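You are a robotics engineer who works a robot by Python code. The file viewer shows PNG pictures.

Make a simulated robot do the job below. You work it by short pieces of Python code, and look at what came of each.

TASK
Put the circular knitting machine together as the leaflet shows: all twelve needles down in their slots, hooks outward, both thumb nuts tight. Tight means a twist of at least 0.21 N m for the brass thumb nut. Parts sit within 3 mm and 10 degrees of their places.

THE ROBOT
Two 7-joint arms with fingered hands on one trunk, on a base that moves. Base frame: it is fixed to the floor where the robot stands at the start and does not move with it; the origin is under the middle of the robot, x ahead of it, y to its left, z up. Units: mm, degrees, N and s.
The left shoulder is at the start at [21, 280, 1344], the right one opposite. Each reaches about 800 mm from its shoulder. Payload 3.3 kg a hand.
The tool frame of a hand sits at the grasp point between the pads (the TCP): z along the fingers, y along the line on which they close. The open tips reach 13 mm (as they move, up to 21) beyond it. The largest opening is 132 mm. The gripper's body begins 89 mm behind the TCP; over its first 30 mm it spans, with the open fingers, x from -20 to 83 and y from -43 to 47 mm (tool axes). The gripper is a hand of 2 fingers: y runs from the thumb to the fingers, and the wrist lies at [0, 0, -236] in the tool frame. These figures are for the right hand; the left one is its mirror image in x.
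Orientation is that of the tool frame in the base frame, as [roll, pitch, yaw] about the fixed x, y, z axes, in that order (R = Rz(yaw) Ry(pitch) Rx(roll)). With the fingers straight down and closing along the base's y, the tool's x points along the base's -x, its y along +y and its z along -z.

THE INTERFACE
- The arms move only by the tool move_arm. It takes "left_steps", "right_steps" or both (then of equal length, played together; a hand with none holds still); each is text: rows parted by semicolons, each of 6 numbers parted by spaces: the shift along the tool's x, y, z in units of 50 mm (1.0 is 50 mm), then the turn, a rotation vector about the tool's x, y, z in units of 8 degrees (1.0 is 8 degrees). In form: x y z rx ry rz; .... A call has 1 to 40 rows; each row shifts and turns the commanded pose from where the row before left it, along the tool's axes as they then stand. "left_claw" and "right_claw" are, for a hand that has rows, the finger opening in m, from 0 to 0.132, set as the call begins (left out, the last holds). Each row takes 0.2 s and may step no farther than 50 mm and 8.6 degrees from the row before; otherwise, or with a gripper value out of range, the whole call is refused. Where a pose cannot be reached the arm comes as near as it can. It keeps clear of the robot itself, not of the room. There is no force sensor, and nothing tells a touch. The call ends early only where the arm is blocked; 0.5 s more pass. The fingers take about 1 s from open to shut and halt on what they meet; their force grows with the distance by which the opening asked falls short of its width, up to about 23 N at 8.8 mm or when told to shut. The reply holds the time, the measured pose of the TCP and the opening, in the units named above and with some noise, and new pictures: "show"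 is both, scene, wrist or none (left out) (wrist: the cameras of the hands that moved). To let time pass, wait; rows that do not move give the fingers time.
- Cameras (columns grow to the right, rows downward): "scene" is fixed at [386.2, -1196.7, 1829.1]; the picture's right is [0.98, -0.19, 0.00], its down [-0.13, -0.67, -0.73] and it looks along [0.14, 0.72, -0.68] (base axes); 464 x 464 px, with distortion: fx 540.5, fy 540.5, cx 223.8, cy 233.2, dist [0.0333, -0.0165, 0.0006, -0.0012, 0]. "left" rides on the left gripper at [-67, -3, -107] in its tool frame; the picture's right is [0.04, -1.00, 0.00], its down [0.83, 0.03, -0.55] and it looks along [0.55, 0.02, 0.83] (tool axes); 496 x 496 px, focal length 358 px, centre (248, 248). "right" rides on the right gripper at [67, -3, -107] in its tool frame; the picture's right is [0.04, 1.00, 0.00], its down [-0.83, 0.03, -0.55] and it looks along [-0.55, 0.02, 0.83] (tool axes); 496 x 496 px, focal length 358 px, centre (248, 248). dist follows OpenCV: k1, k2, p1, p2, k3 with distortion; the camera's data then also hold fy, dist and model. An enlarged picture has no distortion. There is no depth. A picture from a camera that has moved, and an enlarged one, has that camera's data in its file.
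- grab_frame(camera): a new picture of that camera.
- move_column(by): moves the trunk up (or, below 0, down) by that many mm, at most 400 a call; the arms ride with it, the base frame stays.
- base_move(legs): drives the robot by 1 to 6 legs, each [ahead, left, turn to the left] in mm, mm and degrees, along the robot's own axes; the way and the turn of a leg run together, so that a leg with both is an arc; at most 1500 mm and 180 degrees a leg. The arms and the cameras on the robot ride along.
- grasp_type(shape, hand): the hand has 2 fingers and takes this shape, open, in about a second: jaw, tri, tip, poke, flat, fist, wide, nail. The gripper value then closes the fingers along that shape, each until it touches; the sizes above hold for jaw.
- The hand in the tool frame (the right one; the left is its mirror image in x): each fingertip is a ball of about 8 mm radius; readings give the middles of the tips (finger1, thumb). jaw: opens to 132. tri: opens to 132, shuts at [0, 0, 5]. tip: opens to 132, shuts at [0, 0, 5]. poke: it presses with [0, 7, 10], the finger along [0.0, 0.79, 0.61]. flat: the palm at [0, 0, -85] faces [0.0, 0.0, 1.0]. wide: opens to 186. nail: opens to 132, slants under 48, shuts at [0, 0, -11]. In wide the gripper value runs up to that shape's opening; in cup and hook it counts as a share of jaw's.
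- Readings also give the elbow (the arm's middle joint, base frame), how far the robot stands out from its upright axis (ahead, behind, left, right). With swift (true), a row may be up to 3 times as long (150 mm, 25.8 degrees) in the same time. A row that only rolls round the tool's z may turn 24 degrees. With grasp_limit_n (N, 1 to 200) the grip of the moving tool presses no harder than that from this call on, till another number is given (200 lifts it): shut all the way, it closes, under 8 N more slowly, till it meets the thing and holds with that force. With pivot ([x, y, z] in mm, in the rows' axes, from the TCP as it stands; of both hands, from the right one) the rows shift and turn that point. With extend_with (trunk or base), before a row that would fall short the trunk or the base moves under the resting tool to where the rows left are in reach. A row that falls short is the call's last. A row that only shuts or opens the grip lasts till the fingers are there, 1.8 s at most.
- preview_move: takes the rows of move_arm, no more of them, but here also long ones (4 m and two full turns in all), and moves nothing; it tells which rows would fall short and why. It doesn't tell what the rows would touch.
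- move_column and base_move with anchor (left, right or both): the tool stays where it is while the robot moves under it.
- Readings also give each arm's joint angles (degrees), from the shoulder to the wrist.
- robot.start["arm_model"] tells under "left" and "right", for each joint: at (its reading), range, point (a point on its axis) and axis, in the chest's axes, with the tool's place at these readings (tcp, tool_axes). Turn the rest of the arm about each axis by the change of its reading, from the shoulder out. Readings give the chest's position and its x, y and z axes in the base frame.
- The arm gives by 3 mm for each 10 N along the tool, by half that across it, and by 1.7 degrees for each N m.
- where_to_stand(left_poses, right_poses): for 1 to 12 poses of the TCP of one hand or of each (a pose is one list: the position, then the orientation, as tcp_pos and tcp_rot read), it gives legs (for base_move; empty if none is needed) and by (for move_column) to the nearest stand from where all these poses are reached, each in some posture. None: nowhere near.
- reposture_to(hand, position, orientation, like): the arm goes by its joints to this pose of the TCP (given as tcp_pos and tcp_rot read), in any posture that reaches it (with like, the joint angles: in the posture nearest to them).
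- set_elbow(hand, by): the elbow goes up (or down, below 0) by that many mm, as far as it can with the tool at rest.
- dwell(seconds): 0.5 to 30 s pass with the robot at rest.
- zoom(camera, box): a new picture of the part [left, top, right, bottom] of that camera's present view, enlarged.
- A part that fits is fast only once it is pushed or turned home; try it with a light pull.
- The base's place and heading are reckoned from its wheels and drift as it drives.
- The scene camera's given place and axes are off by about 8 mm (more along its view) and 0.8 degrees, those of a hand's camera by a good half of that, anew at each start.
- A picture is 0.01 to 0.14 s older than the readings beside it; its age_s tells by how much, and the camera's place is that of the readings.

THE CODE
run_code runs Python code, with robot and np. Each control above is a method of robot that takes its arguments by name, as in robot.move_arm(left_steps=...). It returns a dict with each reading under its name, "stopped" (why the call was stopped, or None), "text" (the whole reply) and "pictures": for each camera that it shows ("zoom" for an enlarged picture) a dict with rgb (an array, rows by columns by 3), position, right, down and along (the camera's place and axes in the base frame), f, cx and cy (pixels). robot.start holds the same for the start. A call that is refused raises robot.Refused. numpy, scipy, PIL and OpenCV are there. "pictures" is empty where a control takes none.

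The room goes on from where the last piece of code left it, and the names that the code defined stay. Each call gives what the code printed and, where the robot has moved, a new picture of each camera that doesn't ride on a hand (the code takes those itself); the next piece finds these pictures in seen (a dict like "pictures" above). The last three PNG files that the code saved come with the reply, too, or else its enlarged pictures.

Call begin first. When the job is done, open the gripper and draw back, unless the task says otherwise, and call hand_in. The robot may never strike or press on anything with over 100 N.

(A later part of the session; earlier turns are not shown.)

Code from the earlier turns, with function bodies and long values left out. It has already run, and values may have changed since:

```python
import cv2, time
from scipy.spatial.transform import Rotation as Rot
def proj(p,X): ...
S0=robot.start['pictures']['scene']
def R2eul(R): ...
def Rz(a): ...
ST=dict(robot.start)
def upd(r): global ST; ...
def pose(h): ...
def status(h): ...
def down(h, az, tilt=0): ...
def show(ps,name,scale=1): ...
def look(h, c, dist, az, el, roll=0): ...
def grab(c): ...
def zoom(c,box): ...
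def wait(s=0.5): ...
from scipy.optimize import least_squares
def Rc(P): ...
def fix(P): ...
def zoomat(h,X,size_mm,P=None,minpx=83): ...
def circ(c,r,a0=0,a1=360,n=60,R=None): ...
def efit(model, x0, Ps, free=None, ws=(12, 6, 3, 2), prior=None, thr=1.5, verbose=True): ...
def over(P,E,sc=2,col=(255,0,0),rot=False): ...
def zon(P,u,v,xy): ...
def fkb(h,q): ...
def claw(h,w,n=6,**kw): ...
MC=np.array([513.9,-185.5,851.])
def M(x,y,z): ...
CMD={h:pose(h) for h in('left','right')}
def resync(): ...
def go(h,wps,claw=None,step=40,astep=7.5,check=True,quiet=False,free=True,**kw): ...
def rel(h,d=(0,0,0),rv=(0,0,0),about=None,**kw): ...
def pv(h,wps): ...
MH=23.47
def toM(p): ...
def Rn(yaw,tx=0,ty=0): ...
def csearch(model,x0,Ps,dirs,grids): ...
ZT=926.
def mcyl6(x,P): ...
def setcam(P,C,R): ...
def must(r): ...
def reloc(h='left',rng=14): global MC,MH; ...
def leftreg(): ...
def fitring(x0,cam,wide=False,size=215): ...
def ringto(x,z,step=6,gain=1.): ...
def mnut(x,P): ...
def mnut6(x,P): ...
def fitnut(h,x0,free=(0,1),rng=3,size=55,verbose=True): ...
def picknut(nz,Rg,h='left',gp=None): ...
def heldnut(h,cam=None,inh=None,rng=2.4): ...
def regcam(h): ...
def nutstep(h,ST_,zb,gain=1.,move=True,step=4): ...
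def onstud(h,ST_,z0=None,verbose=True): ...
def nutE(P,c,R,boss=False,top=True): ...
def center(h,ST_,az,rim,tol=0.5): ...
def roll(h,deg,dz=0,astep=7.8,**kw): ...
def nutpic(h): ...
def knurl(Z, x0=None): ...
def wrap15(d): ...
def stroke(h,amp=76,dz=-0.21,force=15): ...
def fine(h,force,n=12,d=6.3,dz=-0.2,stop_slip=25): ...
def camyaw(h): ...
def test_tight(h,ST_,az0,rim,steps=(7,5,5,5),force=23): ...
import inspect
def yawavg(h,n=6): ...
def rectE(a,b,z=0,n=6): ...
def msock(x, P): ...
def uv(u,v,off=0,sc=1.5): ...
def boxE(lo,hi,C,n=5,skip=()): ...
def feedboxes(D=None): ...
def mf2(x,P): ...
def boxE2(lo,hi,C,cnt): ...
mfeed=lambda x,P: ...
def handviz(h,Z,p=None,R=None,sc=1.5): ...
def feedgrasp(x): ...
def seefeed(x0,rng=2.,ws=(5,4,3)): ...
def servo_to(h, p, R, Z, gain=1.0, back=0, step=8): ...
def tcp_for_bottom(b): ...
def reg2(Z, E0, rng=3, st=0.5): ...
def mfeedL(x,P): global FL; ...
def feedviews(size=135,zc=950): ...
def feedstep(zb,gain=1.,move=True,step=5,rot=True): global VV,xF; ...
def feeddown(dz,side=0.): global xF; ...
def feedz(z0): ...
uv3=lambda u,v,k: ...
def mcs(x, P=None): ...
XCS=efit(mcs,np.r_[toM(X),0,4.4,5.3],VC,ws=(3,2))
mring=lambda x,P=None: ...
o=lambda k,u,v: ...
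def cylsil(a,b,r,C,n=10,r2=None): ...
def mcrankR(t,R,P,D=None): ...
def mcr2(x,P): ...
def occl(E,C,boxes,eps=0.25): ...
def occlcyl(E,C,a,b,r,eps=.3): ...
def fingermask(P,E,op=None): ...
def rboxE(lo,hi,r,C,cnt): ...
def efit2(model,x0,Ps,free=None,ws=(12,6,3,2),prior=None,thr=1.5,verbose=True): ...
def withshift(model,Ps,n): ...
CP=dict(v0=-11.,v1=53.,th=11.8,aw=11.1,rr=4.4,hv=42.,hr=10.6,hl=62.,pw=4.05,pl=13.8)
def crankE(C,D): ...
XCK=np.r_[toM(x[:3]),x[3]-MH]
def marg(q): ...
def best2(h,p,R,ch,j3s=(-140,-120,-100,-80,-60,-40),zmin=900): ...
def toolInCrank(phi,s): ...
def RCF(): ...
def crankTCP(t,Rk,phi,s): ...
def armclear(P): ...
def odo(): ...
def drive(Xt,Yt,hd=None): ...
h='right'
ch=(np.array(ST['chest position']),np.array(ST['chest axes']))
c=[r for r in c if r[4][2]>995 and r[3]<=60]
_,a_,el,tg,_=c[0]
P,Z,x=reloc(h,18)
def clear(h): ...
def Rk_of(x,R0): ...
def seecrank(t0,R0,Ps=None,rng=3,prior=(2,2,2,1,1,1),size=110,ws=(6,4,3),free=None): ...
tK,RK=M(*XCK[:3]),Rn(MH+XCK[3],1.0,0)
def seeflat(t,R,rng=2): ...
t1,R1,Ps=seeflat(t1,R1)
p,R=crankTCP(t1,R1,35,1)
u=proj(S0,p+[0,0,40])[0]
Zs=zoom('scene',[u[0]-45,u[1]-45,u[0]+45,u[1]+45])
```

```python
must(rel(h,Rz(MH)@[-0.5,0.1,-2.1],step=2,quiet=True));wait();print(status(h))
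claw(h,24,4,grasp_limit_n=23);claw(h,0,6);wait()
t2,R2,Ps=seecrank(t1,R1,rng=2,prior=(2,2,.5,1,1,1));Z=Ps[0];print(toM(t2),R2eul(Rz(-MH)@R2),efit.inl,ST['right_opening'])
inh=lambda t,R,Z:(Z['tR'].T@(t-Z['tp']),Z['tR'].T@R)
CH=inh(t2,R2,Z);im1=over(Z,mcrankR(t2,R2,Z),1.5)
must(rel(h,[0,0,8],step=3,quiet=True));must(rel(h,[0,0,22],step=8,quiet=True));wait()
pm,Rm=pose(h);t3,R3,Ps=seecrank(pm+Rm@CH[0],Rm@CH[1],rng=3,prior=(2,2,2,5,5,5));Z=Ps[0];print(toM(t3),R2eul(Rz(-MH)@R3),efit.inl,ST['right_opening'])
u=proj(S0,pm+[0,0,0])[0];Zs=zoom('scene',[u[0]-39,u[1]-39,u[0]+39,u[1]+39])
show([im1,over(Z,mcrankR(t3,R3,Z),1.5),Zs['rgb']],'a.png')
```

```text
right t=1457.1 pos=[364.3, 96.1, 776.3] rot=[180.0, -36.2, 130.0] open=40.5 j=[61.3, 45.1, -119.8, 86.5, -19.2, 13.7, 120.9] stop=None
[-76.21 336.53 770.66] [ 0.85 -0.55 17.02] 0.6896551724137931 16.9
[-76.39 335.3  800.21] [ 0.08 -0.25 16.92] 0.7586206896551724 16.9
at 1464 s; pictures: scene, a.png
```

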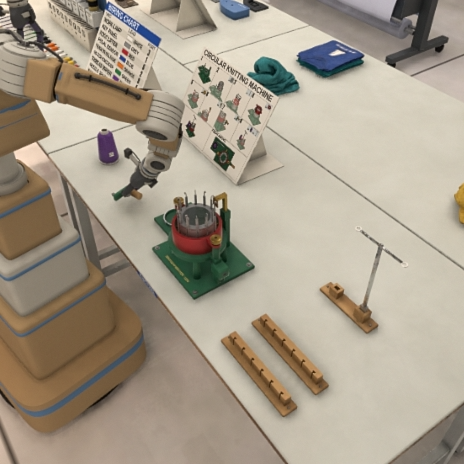

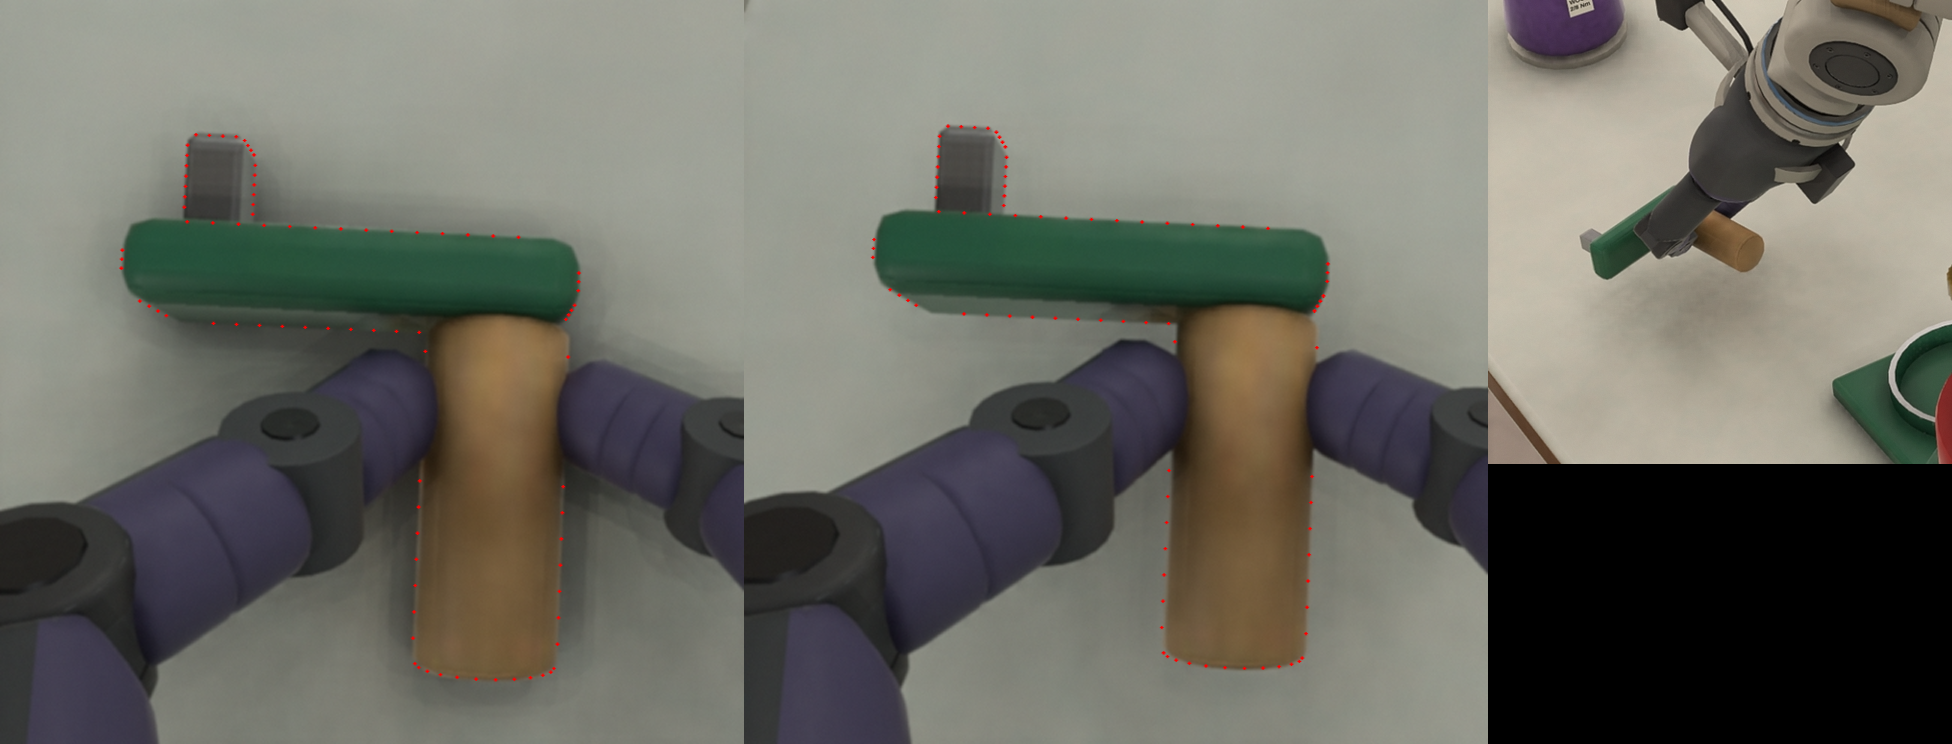

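```python
CH=inh(t3,R3,Z);print(CH[0],R2eul(CH[1]))
pm,Rm=CMD[h]
must(go(h,[(M(-30,325,900),Rm,20),(M(-20,300,1045),Rm,30)]));print(clear(h))
drive(-375,130,-12)
ch=(np.array(ST['chest position']),np.array(ST['chest axes']));print(toM(pose('left')[0]),toM(pose('right')[0]),ch[0])
```

```text
[ 19.07 -42.32  20.11] [143.89   0.17  89.95]
right t=1466.2 pos=[381.1, 78.2, 1046.2] rot=[179.9, -36.2, 130.0] open=16.8 j=[101.8, 69.4, -108.7, 125.1, -52.9, 22.1, 142.9] stop=None err [-0.66 -0.61  1.2 ] [-0.1   0.09 -0.18]
222.37759522364746
drive None (array([-379.77,  125.41]), np.float64(-12.960379907965788)) [363.0, 280.0, 527.0, 612.0]
[ -31.55  298.26 1082.  ] [-150.46 -163.65 1046.  ] [ 123.5 -219.1 1315.6]
at 1471 s; pictures: scene
```

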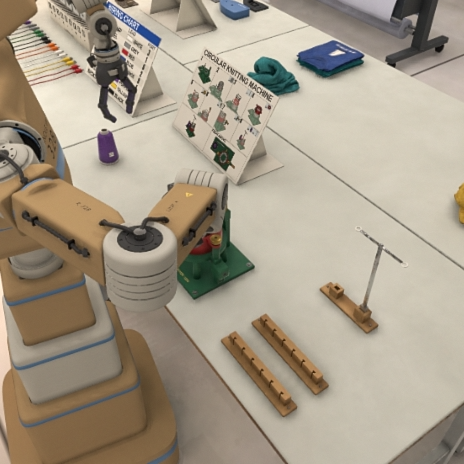

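```python
p,R=look('left',M(0,20,925),290,MH-65,45);print(toM(p),best2('left',p,R,ch)[0])
must(go('left',[(p,R)],claw=100));wait()
P,Z,x=reloc('left',18);print(MC,MH,odo())
must(go('left',[(M(-30,270,1110),down('left',MH-60,5))],claw=60))
def tcp_for_crank(t,Rk):
    R=Rk@CH[1].T;return t-R@CH[0],R
pF,RF=tcp_for_crank(M(1,-126,820.5),RCF());print(toM(pF),R2eul(RF))
pA=pF+Rz(MH)@[-10,-70,90]
print(pv(h,[(pA,RF),(pF+Rz(MH)@[0,-40,0],RF),(pF,RF)]))
for z in (1315,1260,1210):
    m,q,P_=best2(h,pF,RF,(np.r_[ch[0][:2],z],ch[1]));print(z,m,np.round(q),toM(P_[3]))
show([over(Z,mcyl6(x,Z),1,rot=True)],'a.png')
```

```text
[ -46.87  128.6  1038.31] 14.786261422648117
left t=1472.5 pos=[421.1, -90.0, 1038.5] rot=[-179.9, -11.1, -42.0] open=98.4 j=[108.9, 12.1, -105.6, 120.2, -64.6, 0.5, 55.6] stop=None err [-2.79 -0.5   0.19] [0.34 0.23 0.06]
fit [ 515.18 -197.81  927.42   22.04    0.      0.  ] med 0.23 inl 0.73
shift [-2.03 -8.19  1.42 -0.92  0.    0.  ]
[ 515.73 -198.38  851.  ] 22.03582573442415 (array([-377.09,  126.82]), np.float64(-12.03582573442415))
left t=1474.8 pos=[387.8, 40.4, 1108.0] rot=[179.8, -5.3, -38.1] open=53.6 j=[123.8, 35.8, -106.9, 131.5, -70.5, 18.2, 47.8] stop=None err [ 1.18 -0.24 -2.  ] [-0.34 -0.11 -0.15]
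[  -3.89 -153.21  862.87] [ 90.17  -0.05 148.15]
(15, 'every row is in reach\n')
1315 34.39168075176299 [ 10.  30. -40.  54. -10.  51.  21.] [-377.5  -286.07 1061.62]
1260 51.08060949815508 [ 12.  43. -60.  75.  19.  38.  44.] [-391.36 -336.4  1039.82]
1210 54.37385522849539 [ 12.  51. -60.  90.  19.  30.  45.] [-402.01 -364.76 1016.84]
at 1475 s; pictures: scene, a.png
```

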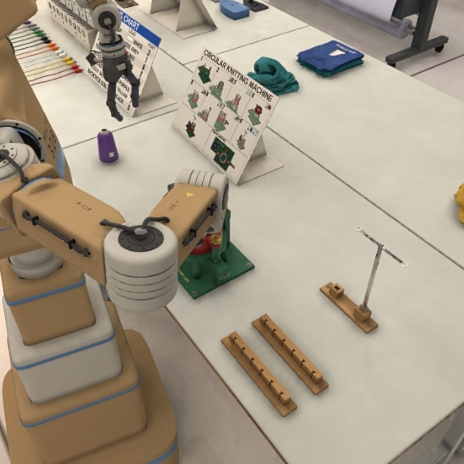

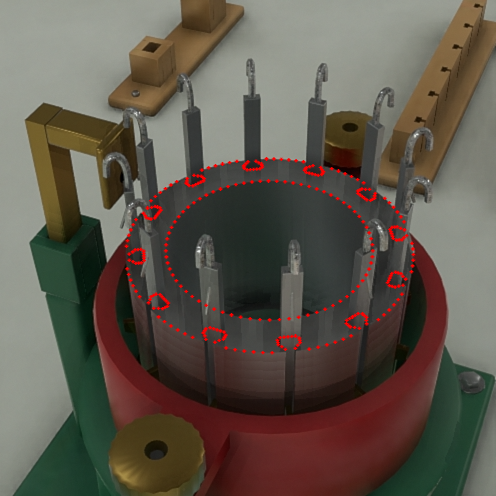

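```python
r=upd(robot.move_column(by=-70));print(r['stopped']);resync();print(toM(pose(h)[0]),toM(pose('left')[0]))
must(go(h,[(pA,RF,25)],astep=6));print(toM(ST['right_elbow']),clear(h))
must(go(h,[(pF+Rz(MH)@[0,-45,0],RF,15)]));wait();print(toM(ST['right_elbow']),clear(h))
P=grab(h);pm,Rm=pose(h);t3,R3,Ps=seecrank(pm+Rm@CH[0],Rm@CH[1],rng=3,prior=(1,1,1,2,2,2));Z=Ps[0]
print(toM(t3),np.degrees(Rot.from_matrix(RCF().T@R3).as_rotvec()),efit.inl,inh(t3,R3,Z)[0],CH[0])
show([over(fix(P),np.vstack([mcs(XCS)]),1.5),over(Z,mcrankR(t3,R3,Z),1.5)],'a.png')
```

```text
None
[-142.93 -160.63  976.2 ] [ -29.94  268.86 1038.9 ]
right t=1480.0 pos=[585.8, -408.1, 952.3] rot=[90.4, -0.4, 148.5] open=16.7 j=[24.1, 66.6, -75.4, 95.7, 31.6, 30.5, 59.6] stop=None err [-0.8   2.4  -0.57] [-0.01  0.43  0.35]
[-404.16 -413.16 1122.3 ] 233.6660226223953
right t=1482.4 pos=[584.1, -383.7, 861.0] rot=[90.2, 0.0, 148.1] open=16.1 j=[19.5, 49.3, -74.0, 73.2, 33.8, 39.3, 57.1] stop=None err [-2.39 -0.13 -1.87] [-0.05 -0.02 -0.05]
[-378.81 -362.8  1049.7 ] 213.64559257872526
[   1.03 -171.36  819.01] [-0.33 -0.51  0.51] 0.6931818181818182 [ 18.09 -42.48  20.93] [ 19.07 -42.32  20.11]
at 1483 s; pictures: scene, a.png
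```

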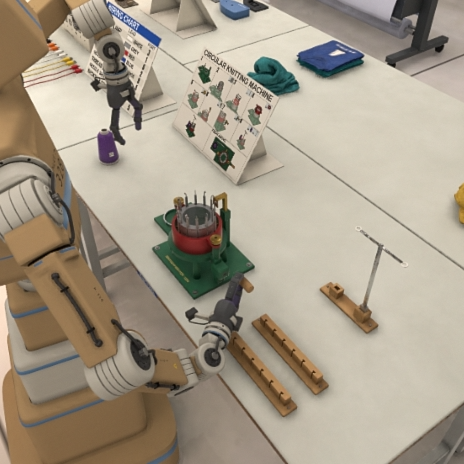

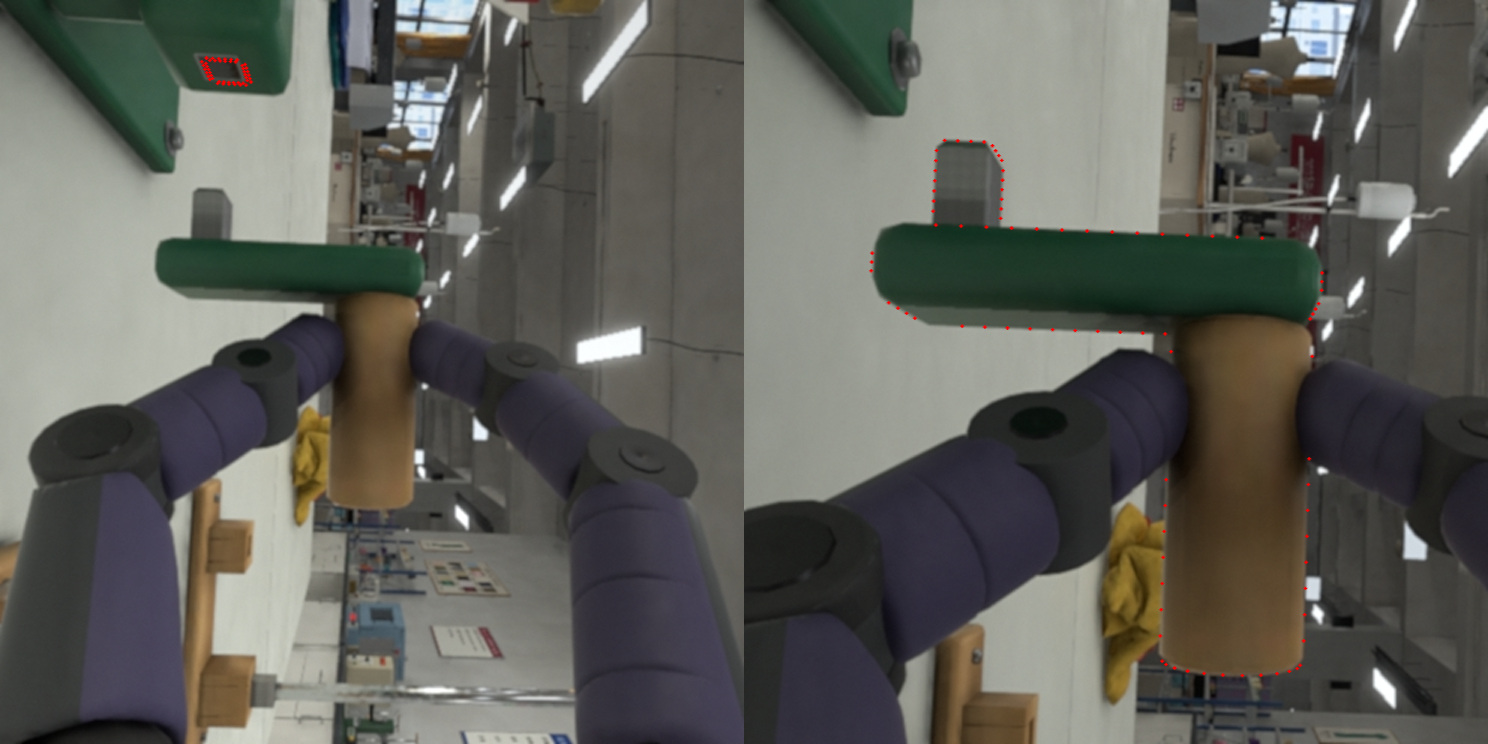

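```python
def scenezoom(X,half=39):
    u=proj(S0,X)[0];return zoom('scene',[u[0]-half,u[1]-half,u[0]+half,u[1]+half])
Zs=scenezoom(M(0,-150,840));print(Zs['f'],Zs['rgb'].shape,Zs['position'],S0['position'])
ZA=zoomat(h,M(1,-140,820),70)
ZA2,a,i=reg2(ZA,mcs(XCS),4);print(a,i)
show([over(Zs,np.vstack([mcs(XCS),crankE((R3.T@(Zs['position']-t3)),CP)@np.kron(np.eye(2),R3.T)+np.r_[t3,0,0,0]]),1.6),over(ZA2,mcs(XCS),1.5)],'a.png')
```

```text
3215.5 (464, 464, 3) [  386.2 -1196.6  1829.1] [  386.2 -1196.7  1829.1]
[-1.66 -1.  ] 1.0
at 1483 s; pictures: a.png
```

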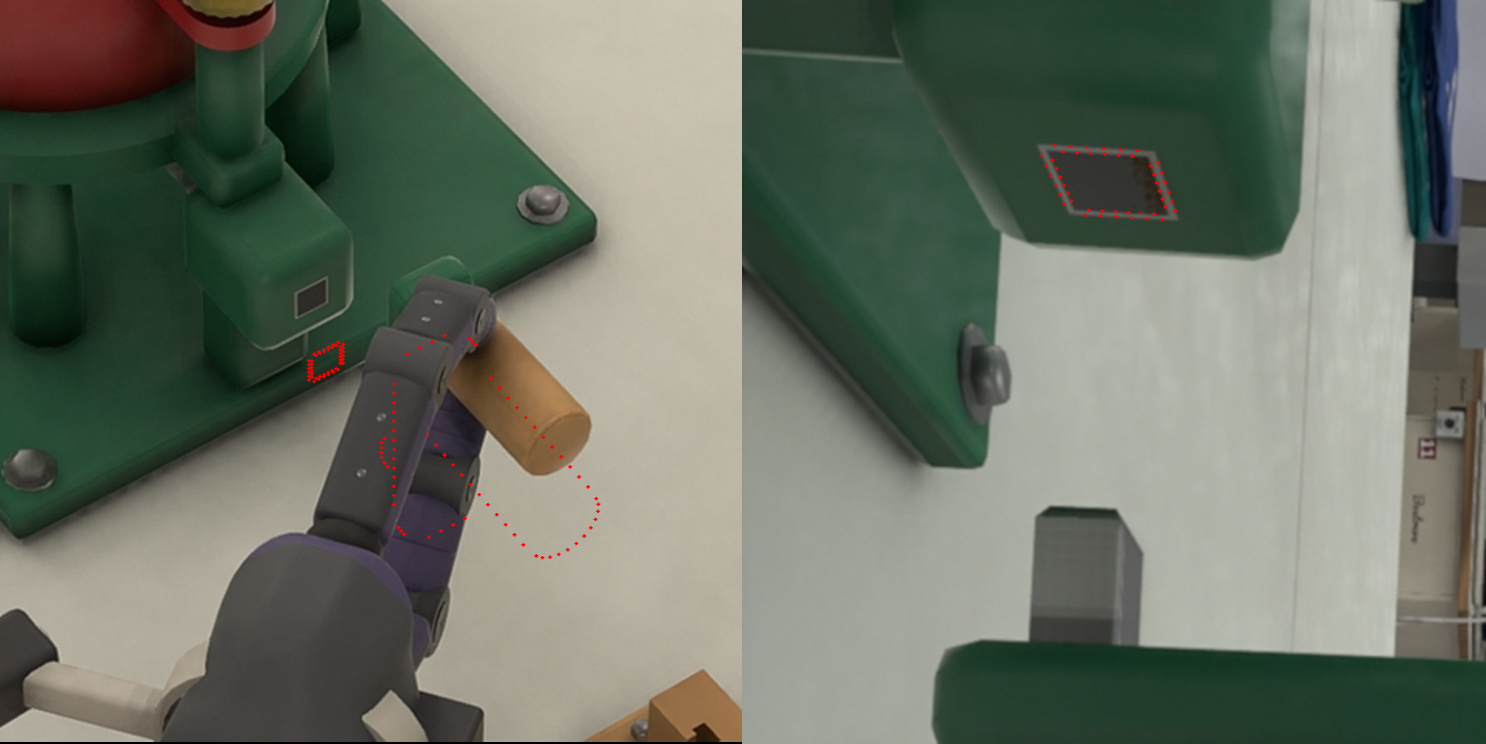

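```python
MC0,MH0=np.array([518.2,-190.,0]),23.11
SC=dict(C=Rz(-MH0)@(S0['position']-MC0),G=Rz(-MH0))   # scene camera in machine axes
def scenecam(Z,SC_=None):
    S=SC if SC_ is None else SC_
    return setcam(Z,M(*S['C']),Rz(MH)@S['G']@Rc(Z))
def szoom(X,half=39):
    u=proj(scenecam(S0),X)[0];return scenecam(zoom('scene',[u[0]-half,u[1]-half,u[0]+half,u[1]+half]))
Zw=[szoom(M(0,-20,880)),szoom(M(0,-130,840)),szoom(M(215,-395,1010))]
show([over(Z,np.vstack([mcs(XCS),mcyl6(np.r_[MC[:2],ZT,MH,0,0],Z),circ(M(217.1,-328.6,1016.5),7.5),circ(M(217.5,-461.6,1016.5),7.5)]),1.3) for Z in Zw],'a.png')
```

```text
at 1483 s; pictures: a.png
```

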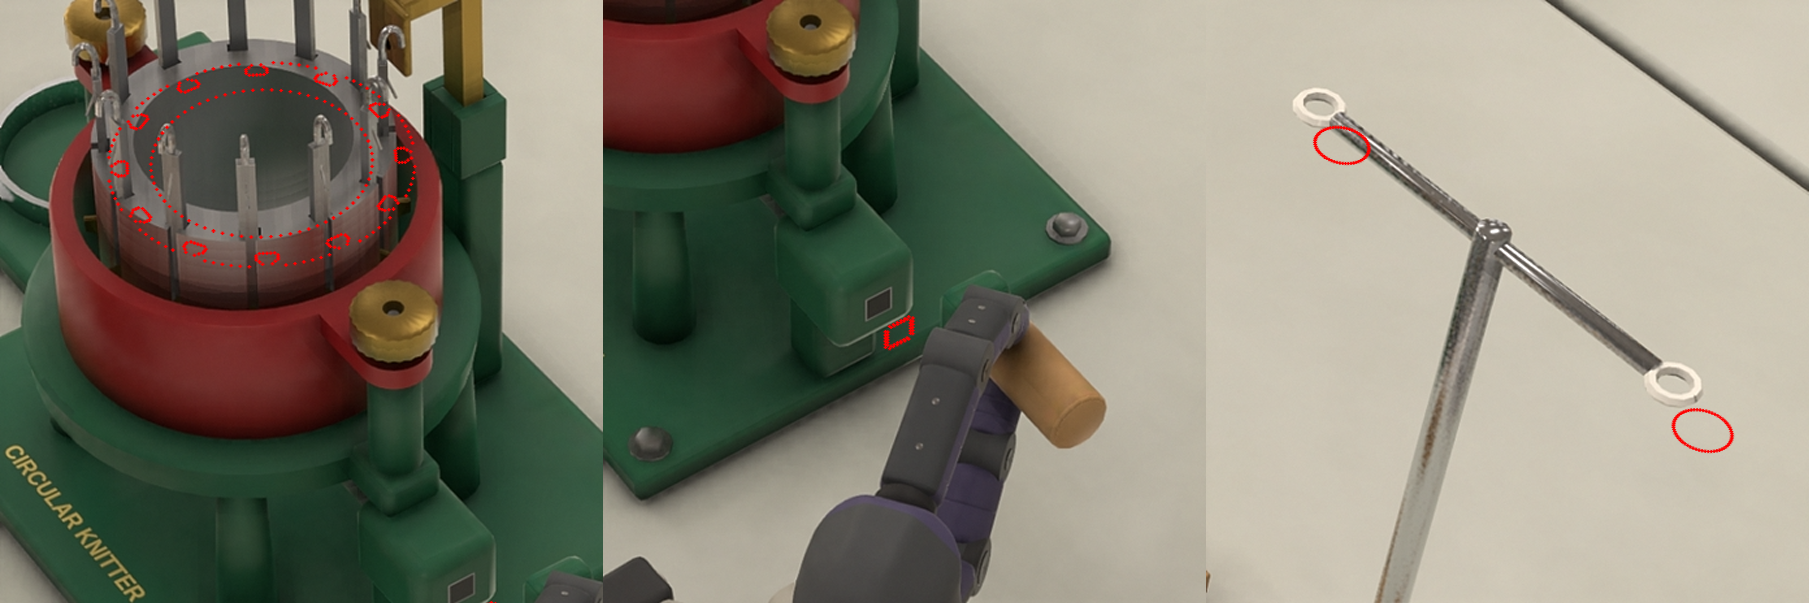

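```python
obs=[(0,393,307,(-.6,-87.6,917.3)),(0,105,14,(-.5,87.5,917.3)),(0,241,135,(0,0,926)),(0,461,587,XCS[:3]),(1,877,302,XCS[:3]),(2,1318,105,(217.1,-328.6,1016.2)),(2,1672,383,(217.5,-461.6,1016.2))]
def adj(Z,y):
    return setcam(Z,Z['position']+Rz(MH)@y[:3],Rz(MH)@Rot.from_rotvec(np.radians(y[3:6])).as_matrix()@Rz(-MH)@Rc(Z))
def res(y): return np.r_[np.concatenate([proj(adj(Zw[k],y),M(*X))[0]-np.array([u-603.2*k,v])/1.3 for k,u,v,X in obs]),y[:3]/10]
s=least_squares(res,np.zeros(6));print(s.x,np.round(s.fun,1))
y=s.x;SC=dict(C=SC['C']+y[:3],G=Rot.from_rotvec(np.radians(y[3:6])).as_matrix()@SC['G'])
def crankviews(t,R):
    Zs=szoom(M(0,-140,845));Zs,a,i=reg2(Zs,mcs(XCS),2)
    P=grab(h);ZA=zoomat(h,M(1,-130,822),55,P);ZA2,b,j=reg2(ZA,mcs(XCS),3);d=ZA2['position']-ZA['position']
    ZB=zoomat(h,t+R@[24,-22,0],100,P);ZB=setcam(ZB,ZA2['position'],Rc(ZB)) if False else ZB
    print(' reg',a,'%.2f'%i,b,'%.2f'%j)
    return Zs,ZA,ZA2,ZB
Zs,ZA,ZA2,ZB=crankviews(t3,R3)
print(ZA['position']-ZB['position'],np.degrees(Rot.from_matrix(Rc(ZA)@Rc(ZB).T).as_rotvec()))
show([over(Zs,np.vstack([mcs(XCS),mcrankR(t3,R3,Zs)]),1.6)],'a.png')
```

```text
[-16.13 -12.67  -9.94   0.22  -0.51  -0.46] [-1.8 -0.9 -1.   0.4  0.9 -0.9  0.7  0.4  1.9 -0.2 -2.1  1.   1.4  0.1 -1.6 -1.3 -1. ]
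 reg [-0.2   0.54] 0.85 [-1.65 -1.  ] 0.88
[0. 0. 0.] [0. 0. 0.]
at 1483 s; pictures: a.png
```

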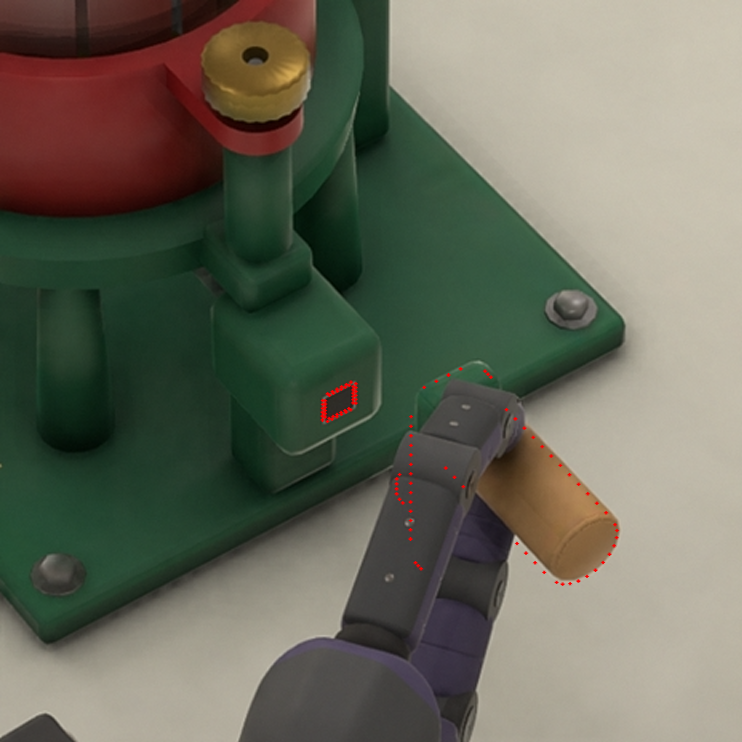

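```python
def scene_mask(E,Zs,t,R):
    # keep the handle beyond the fingers and the arm's top end
    X=(np.nan_to_num(E[:,:3])-t)@R;E=E.copy();E[~((X[:,1]<-38)|((X[:,0]>46)&(X[:,1]>-5))),0]=np.nan;return E
def crankmeasure():
    global CH
    Zs=szoom(M(0,-140,845));Zs,a,i=reg2(Zs,mcs(XCS),2)
    P=grab(h);F=fix(P);ZA=zoomat(h,M(1,-130,822),55,P);ZA2,b,j=reg2(ZA,mcs(XCS),3);d=ZA2['position']-ZA['position']
    t0,R0=F['tp']+F['tR']@CH[0],F['tR']@CH[1]
    t,R,Ps=seecrank(t0,R0,rng=1.5,prior=(.3,.3,.3,.5,.5,.5),size=100,ws=(5,4,3));ZB=Ps[0];k=efit.inl;ch_=inh(t,R,ZB)
    los=M(*XCS[:3])-ZA2['position'];los/=np.linalg.norm(los)
    E0=scene_mask(mcrankR(t+d,R,Zs),Zs,t+d,R);E0=E0[~np.isnan(E0[:,0])];m=lambda y,P:np.c_[E0[:,:3]+y[0]*los,E0[:,3:]]
    y=csearch(m,[0.],[Zs],np.eye(1),[np.arange(-4,4.1,.25)]);y=efit(m,y,[Zs],ws=(3,2),verbose=False);t2=t+d+y[0]*los
    tip=t2+R@[0,CP['pl'],0];e=Rz(-MH)@(tip-M(*XCS[:3]));rv=np.degrees(Rot.from_matrix(Rz(-MH)@R@RCF().T@Rz(MH)).as_rotvec())
    print(' tip-socket',e,'rot',rv,'| reg',b,'los %.2f'%y[0],'inl %.2f %.2f %.2f %.2f'%(i,j,k,efit.inl),'in hand',ch_[0]-CH[0])
    ims=[over(Zs,np.vstack([mcs(XCS),m(y,Zs)]),1.6),over(ZA2,np.vstack([mcs(XCS),mcrankR(t+d,R,ZA2)]),1.5)]
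    return e,rv,t+R@[0,CP['pl'],0],ims,ch_
def crankstep(gap,gain=1.,rot=True,step=5):
    e,rv,tip,ims,c=crankmeasure()
    must(rel(h,Rz(MH)@[-e[0]*gain,-gap-e[1],-e[2]*gain],-Rz(MH)@(rv*(np.abs(rv)>.45))*rot,tip,step=step,astep=2,quiet=True));wait();return ims
e,rv,tip,ims,c=crankmeasure()
CH=((CH[0]+c[0])/2,Rot.from_matrix([CH[1],c[1]]).mean().as_matrix())
crankstep(12,step=8);crankstep(4,.8)
e,rv,tip,ims,c=crankmeasure();show(ims,'a.png')
```

```text
tip-socket [  1.17 -31.98  -0.21] rot [-0.42 -0.74 -0.62] | reg [-1.65 -1.  ] los 1.09 inl 0.83 0.88 0.79 1.00 in hand [-0.98 -0.21  0.9 ]
 tip-socket [  1.17 -31.97  -0.2 ] rot [-0.41 -0.77 -0.59] | reg [-1.65 -1.01] los 1.14 inl 0.88 0.88 0.74 1.00 in hand [-0.49 -0.09  0.41]
 tip-socket [  0.15 -10.37  -0.16] rot [-0.49  0.17  0.45] | reg [-1.54 -0.02] los 1.08 inl 0.67 0.88 0.70 0.81 in hand [-0.46 -0.04  0.31]
 tip-socket [-1.95 -5.28  0.57] rot [0.38 0.42 0.48] | reg [-0.9   0.53] los -1.40 inl 0.35 1.00 0.74 1.00 in hand [-0.37 -0.02  0.25]
at 1486 s; pictures: scene, a.png
```

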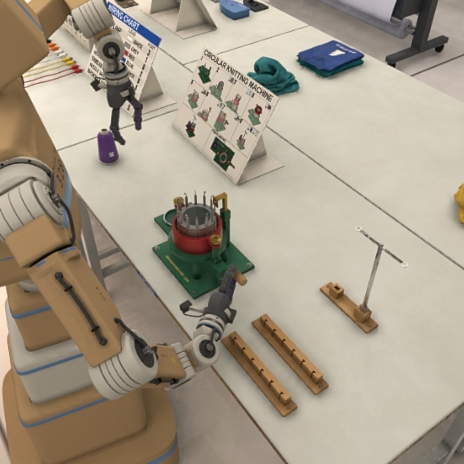

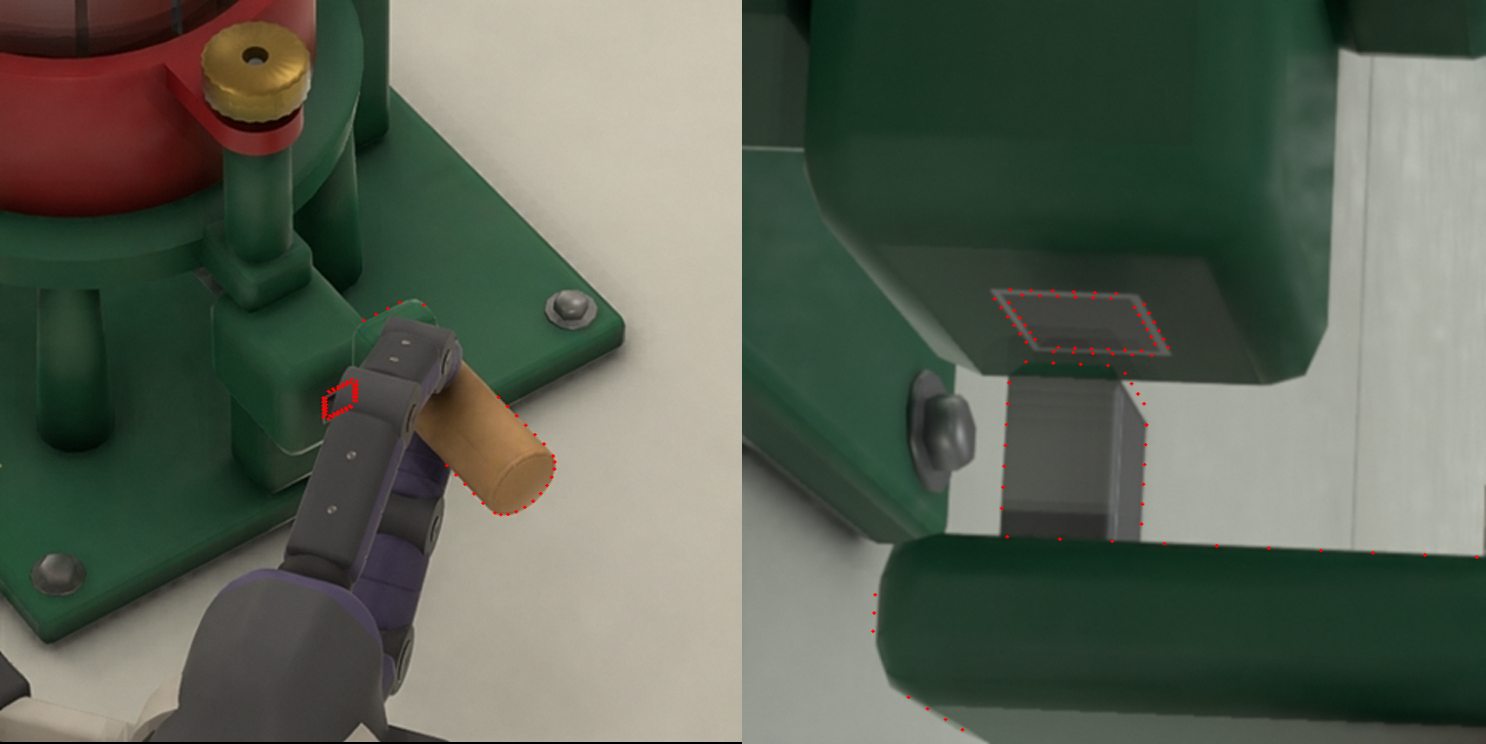

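```python
SHIFT=np.array([-0.2,0.54])@np.array([Zs['right'],Zs['down']])
src=inspect.getsource(crankmeasure).replace("Zs,a,i=reg2(Zs,mcs(XCS),2)","Zs=setcam(Zs,Zs['position']-SHIFT,Rc(Zs));i=0")
exec(src)
for k in range(2): e,rv,tip,ims,c=crankmeasure()
print(pose(h)[0]-CMD[h][0]);show(ims,'a.png')
```

```text
tip-socket [-1.09 -4.91  0.31] rot [0.37 0.41 0.49] | reg [-0.9   0.53] los -0.42 inl 0.00 1.00 0.72 1.00 in hand [-0.38 -0.02  0.25]
 tip-socket [-0.98 -4.87  0.28] rot [0.38 0.34 0.46] | reg [-0.9   0.53] los -0.34 inl 0.00 1.00 0.74 1.00 in hand [-0.39 -0.03  0.28]
[-1.17 -0.8  -0.35]
at 1486 s; pictures: a.png
```

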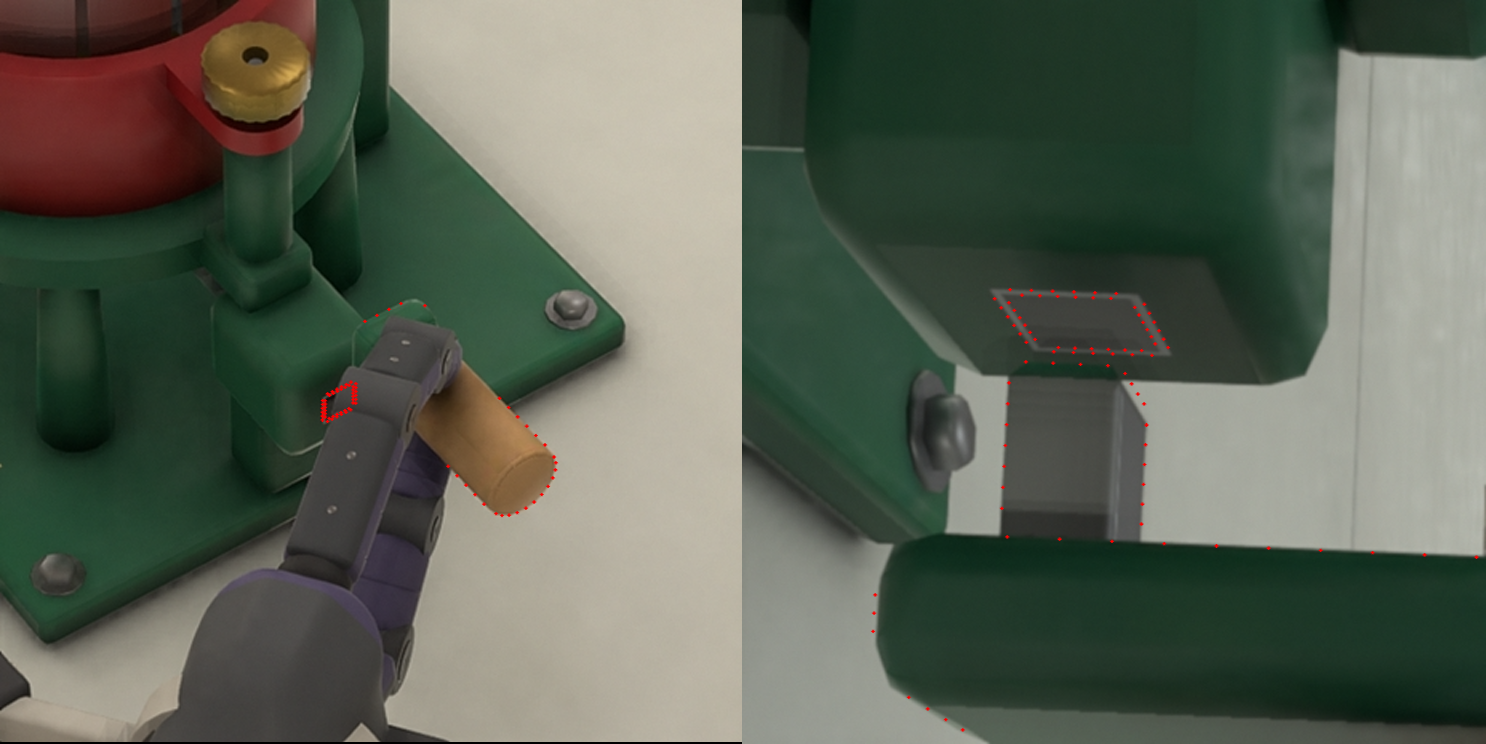

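```python
crankstep(2.5,.8,rot=False,step=2)
e,rv,tip,ims,c=crankmeasure()
if max(abs(e[0]),abs(e[2]))>0.45:
    crankstep(1.5,.7,rot=False,step=2);e,rv,tip,ims,c=crankmeasure()
show(ims,'a.png')
```

```text
tip-socket [-1.08 -4.9   0.31] rot [0.38 0.44 0.47] | reg [-0.9   0.53] los -0.42 inl 0.00 1.00 0.75 1.00 in hand [-0.37 -0.02  0.25]
 tip-socket [ 0.65 -3.23  0.57] rot [0.4  0.2  0.39] | reg [-1.   -0.56] los 0.05 inl 0.00 0.90 0.71 1.00 in hand [-0.47 -0.07  0.39]
 tip-socket [ 0.64 -3.23  0.57] rot [0.39 0.19 0.4 ] | reg [-1.   -0.56] los 0.06 inl 0.00 0.90 0.74 1.00 in hand [-0.47 -0.06  0.38]
 tip-socket [-0.75 -1.54 -0.13] rot [0.35 0.43 0.44] | reg [-1.01  0.22] los -1.11 inl 0.00 0.71 0.72 1.00 in hand [-0.35 -0.02  0.25]
at 1488 s; pictures: scene, a.png
```

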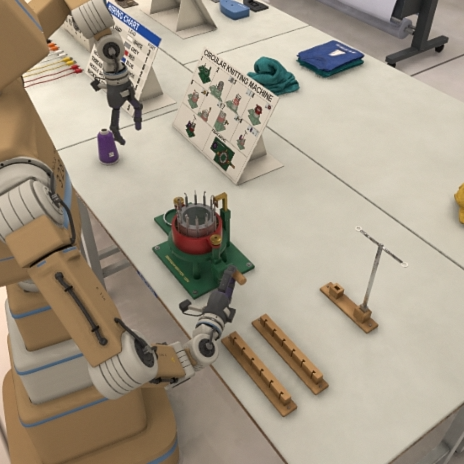

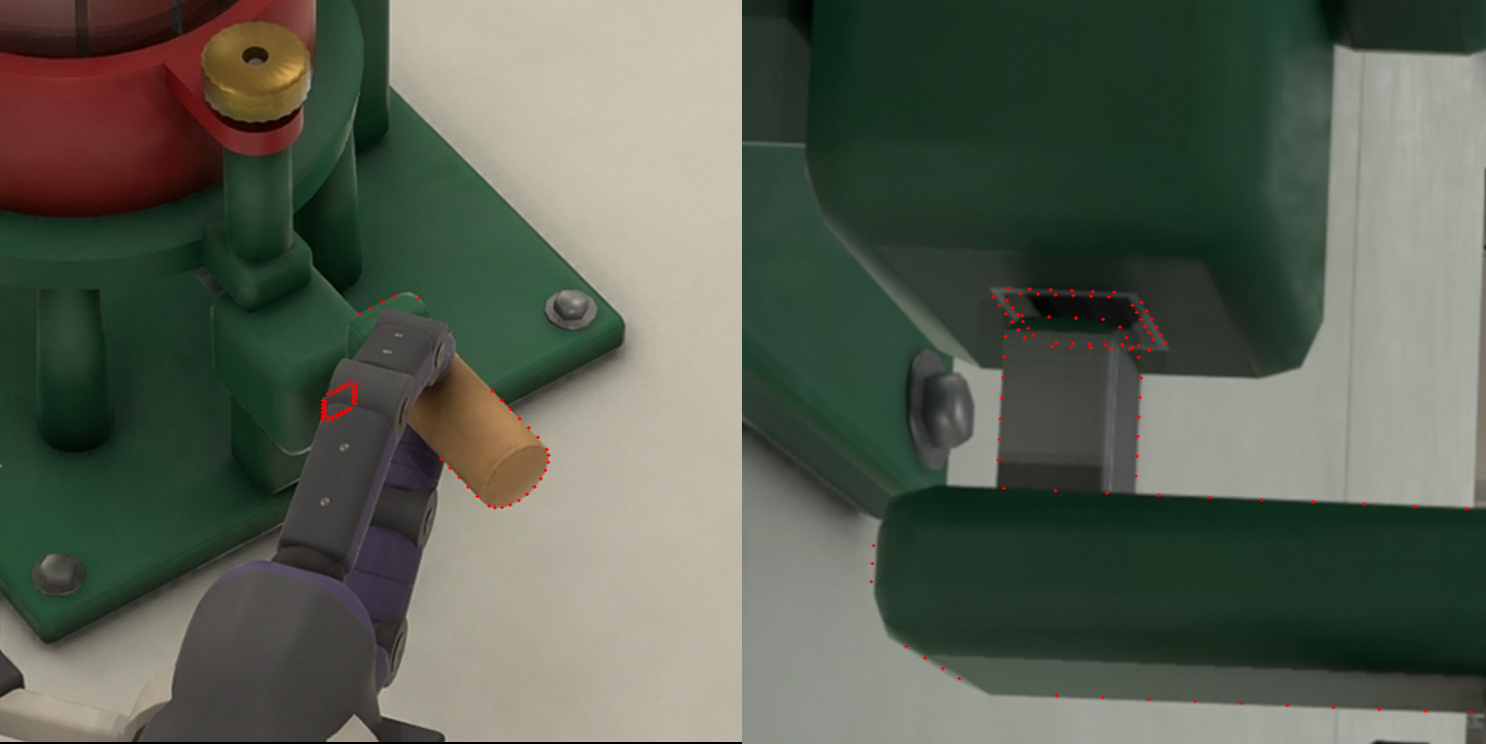

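```python
must(rel(h,Rz(MH)@[0.35,4.5,0],step=1.5,quiet=True));wait()
e,rv,tip,ims,c=crankmeasure();print(Rz(-MH)@(pose(h)[0]-CMD[h][0]))
show(ims,'a.png')
```

```text
tip-socket [-0.15  1.63 -0.23] rot [-0.56  0.29  0.44] | reg [-0.89  0.2 ] los -0.12 inl 0.00 0.58 0.71 1.00 in hand [-1.01 -0.27 -0.23]
[-0.68 -1.56  1.  ]
at 1490 s; pictures: scene, a.png
```

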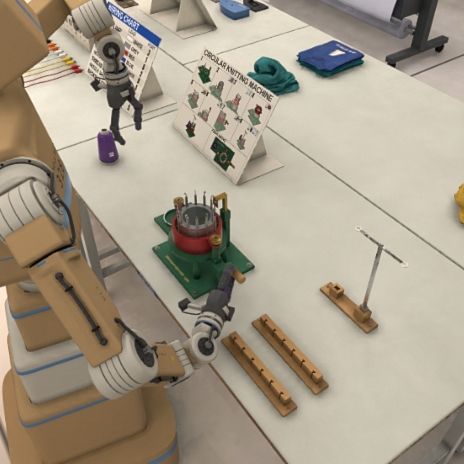

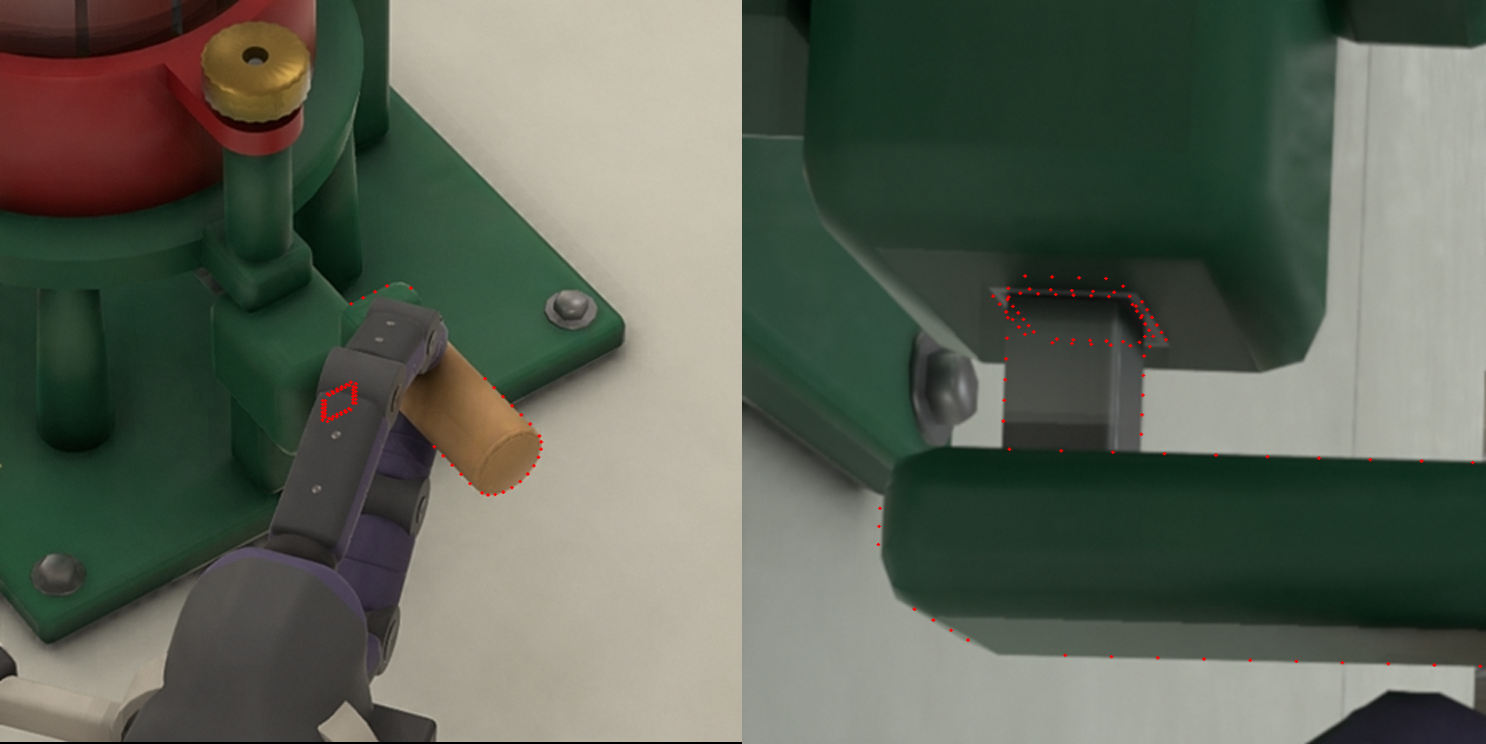

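```python
must(rel(h,Rz(MH)@[0,2.5,0],step=1.25,quiet=True));wait()
e,rv,tip,ims,c=crankmeasure();print(Rz(-MH)@(pose(h)[0]-CMD[h][0]))
show(ims,'a.png')
```

```text
tip-socket [ 4.24  2.67 -1.22] rot [-1.13 -2.62 -0.99] | reg [-1.71  0.37] los 1.48 inl 0.00 0.48 0.69 0.44 in hand [-2.83 -1.42  1.1 ]
[-1.03 -3.05  0.3 ]
at 1491 s; pictures: scene, a.png
```

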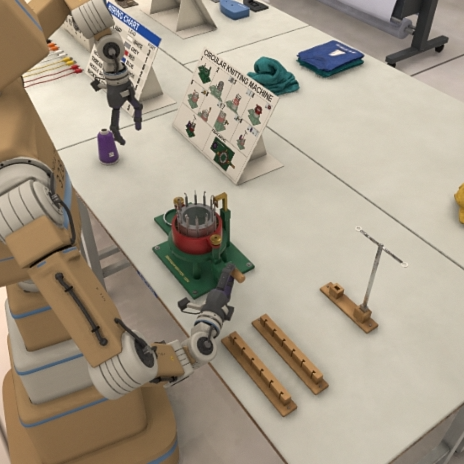

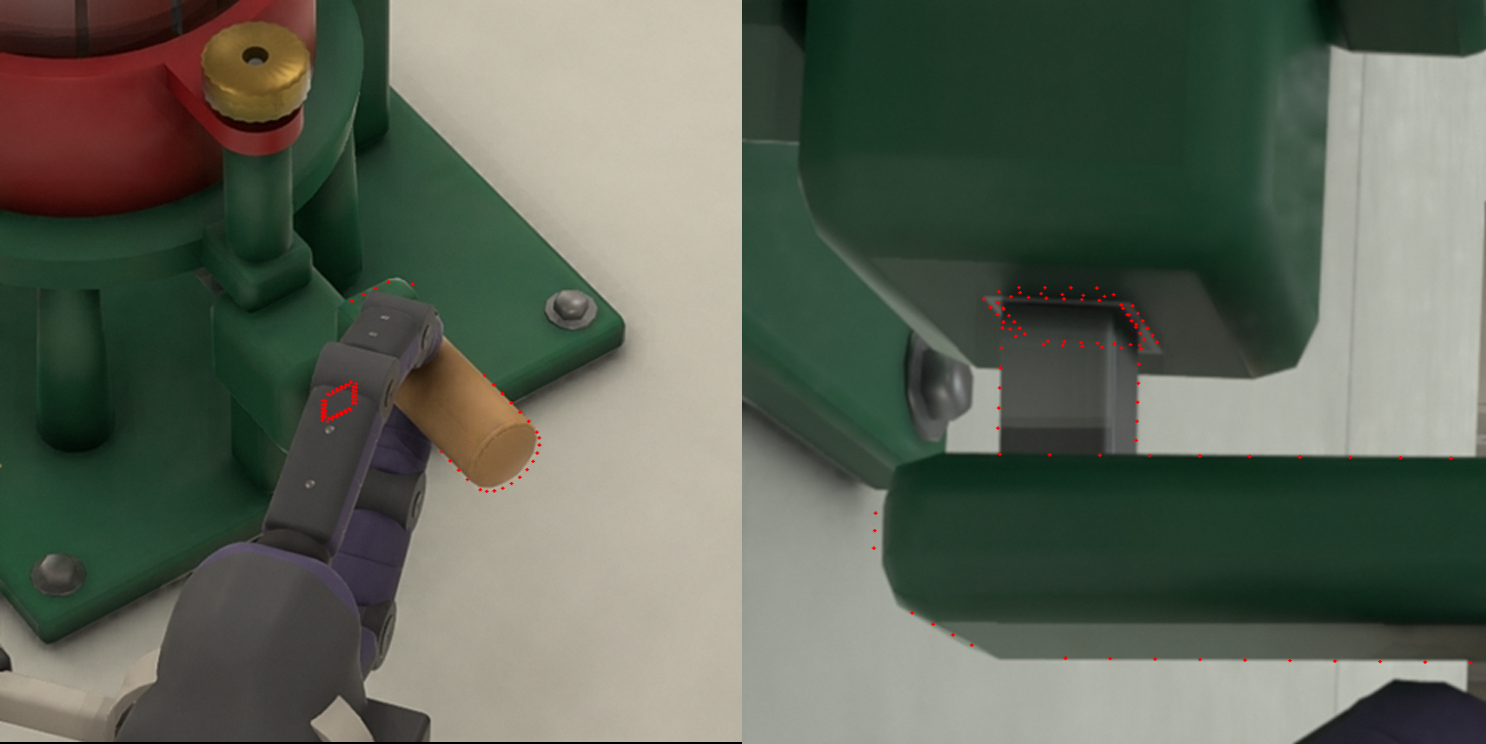

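```python
must(rel(h,Rz(MH)@[0,-4,0],step=2,quiet=True));wait()
e,rv,tip,ims,c=crankmeasure();print(Rz(-MH)@(pose(h)[0]-CMD[h][0]))
Zc_=zoomat(h,M(1,-128,821),28,minpx=60)
show([ims[1],cv2.resize(Zc_['rgb'],None,fx=1.5,fy=1.5)],'a.png')
```

```text
tip-socket [-1.04  1.02  0.21] rot [-0.17  0.9   0.36] | reg [-1.11 -0.1 ] los -0.61 inl 0.00 0.48 0.77 0.93 in hand [-0.58  0.05 -0.26]
[-0.63 -1.26  0.1 ]
at 1492 s; pictures: scene, a.png
```

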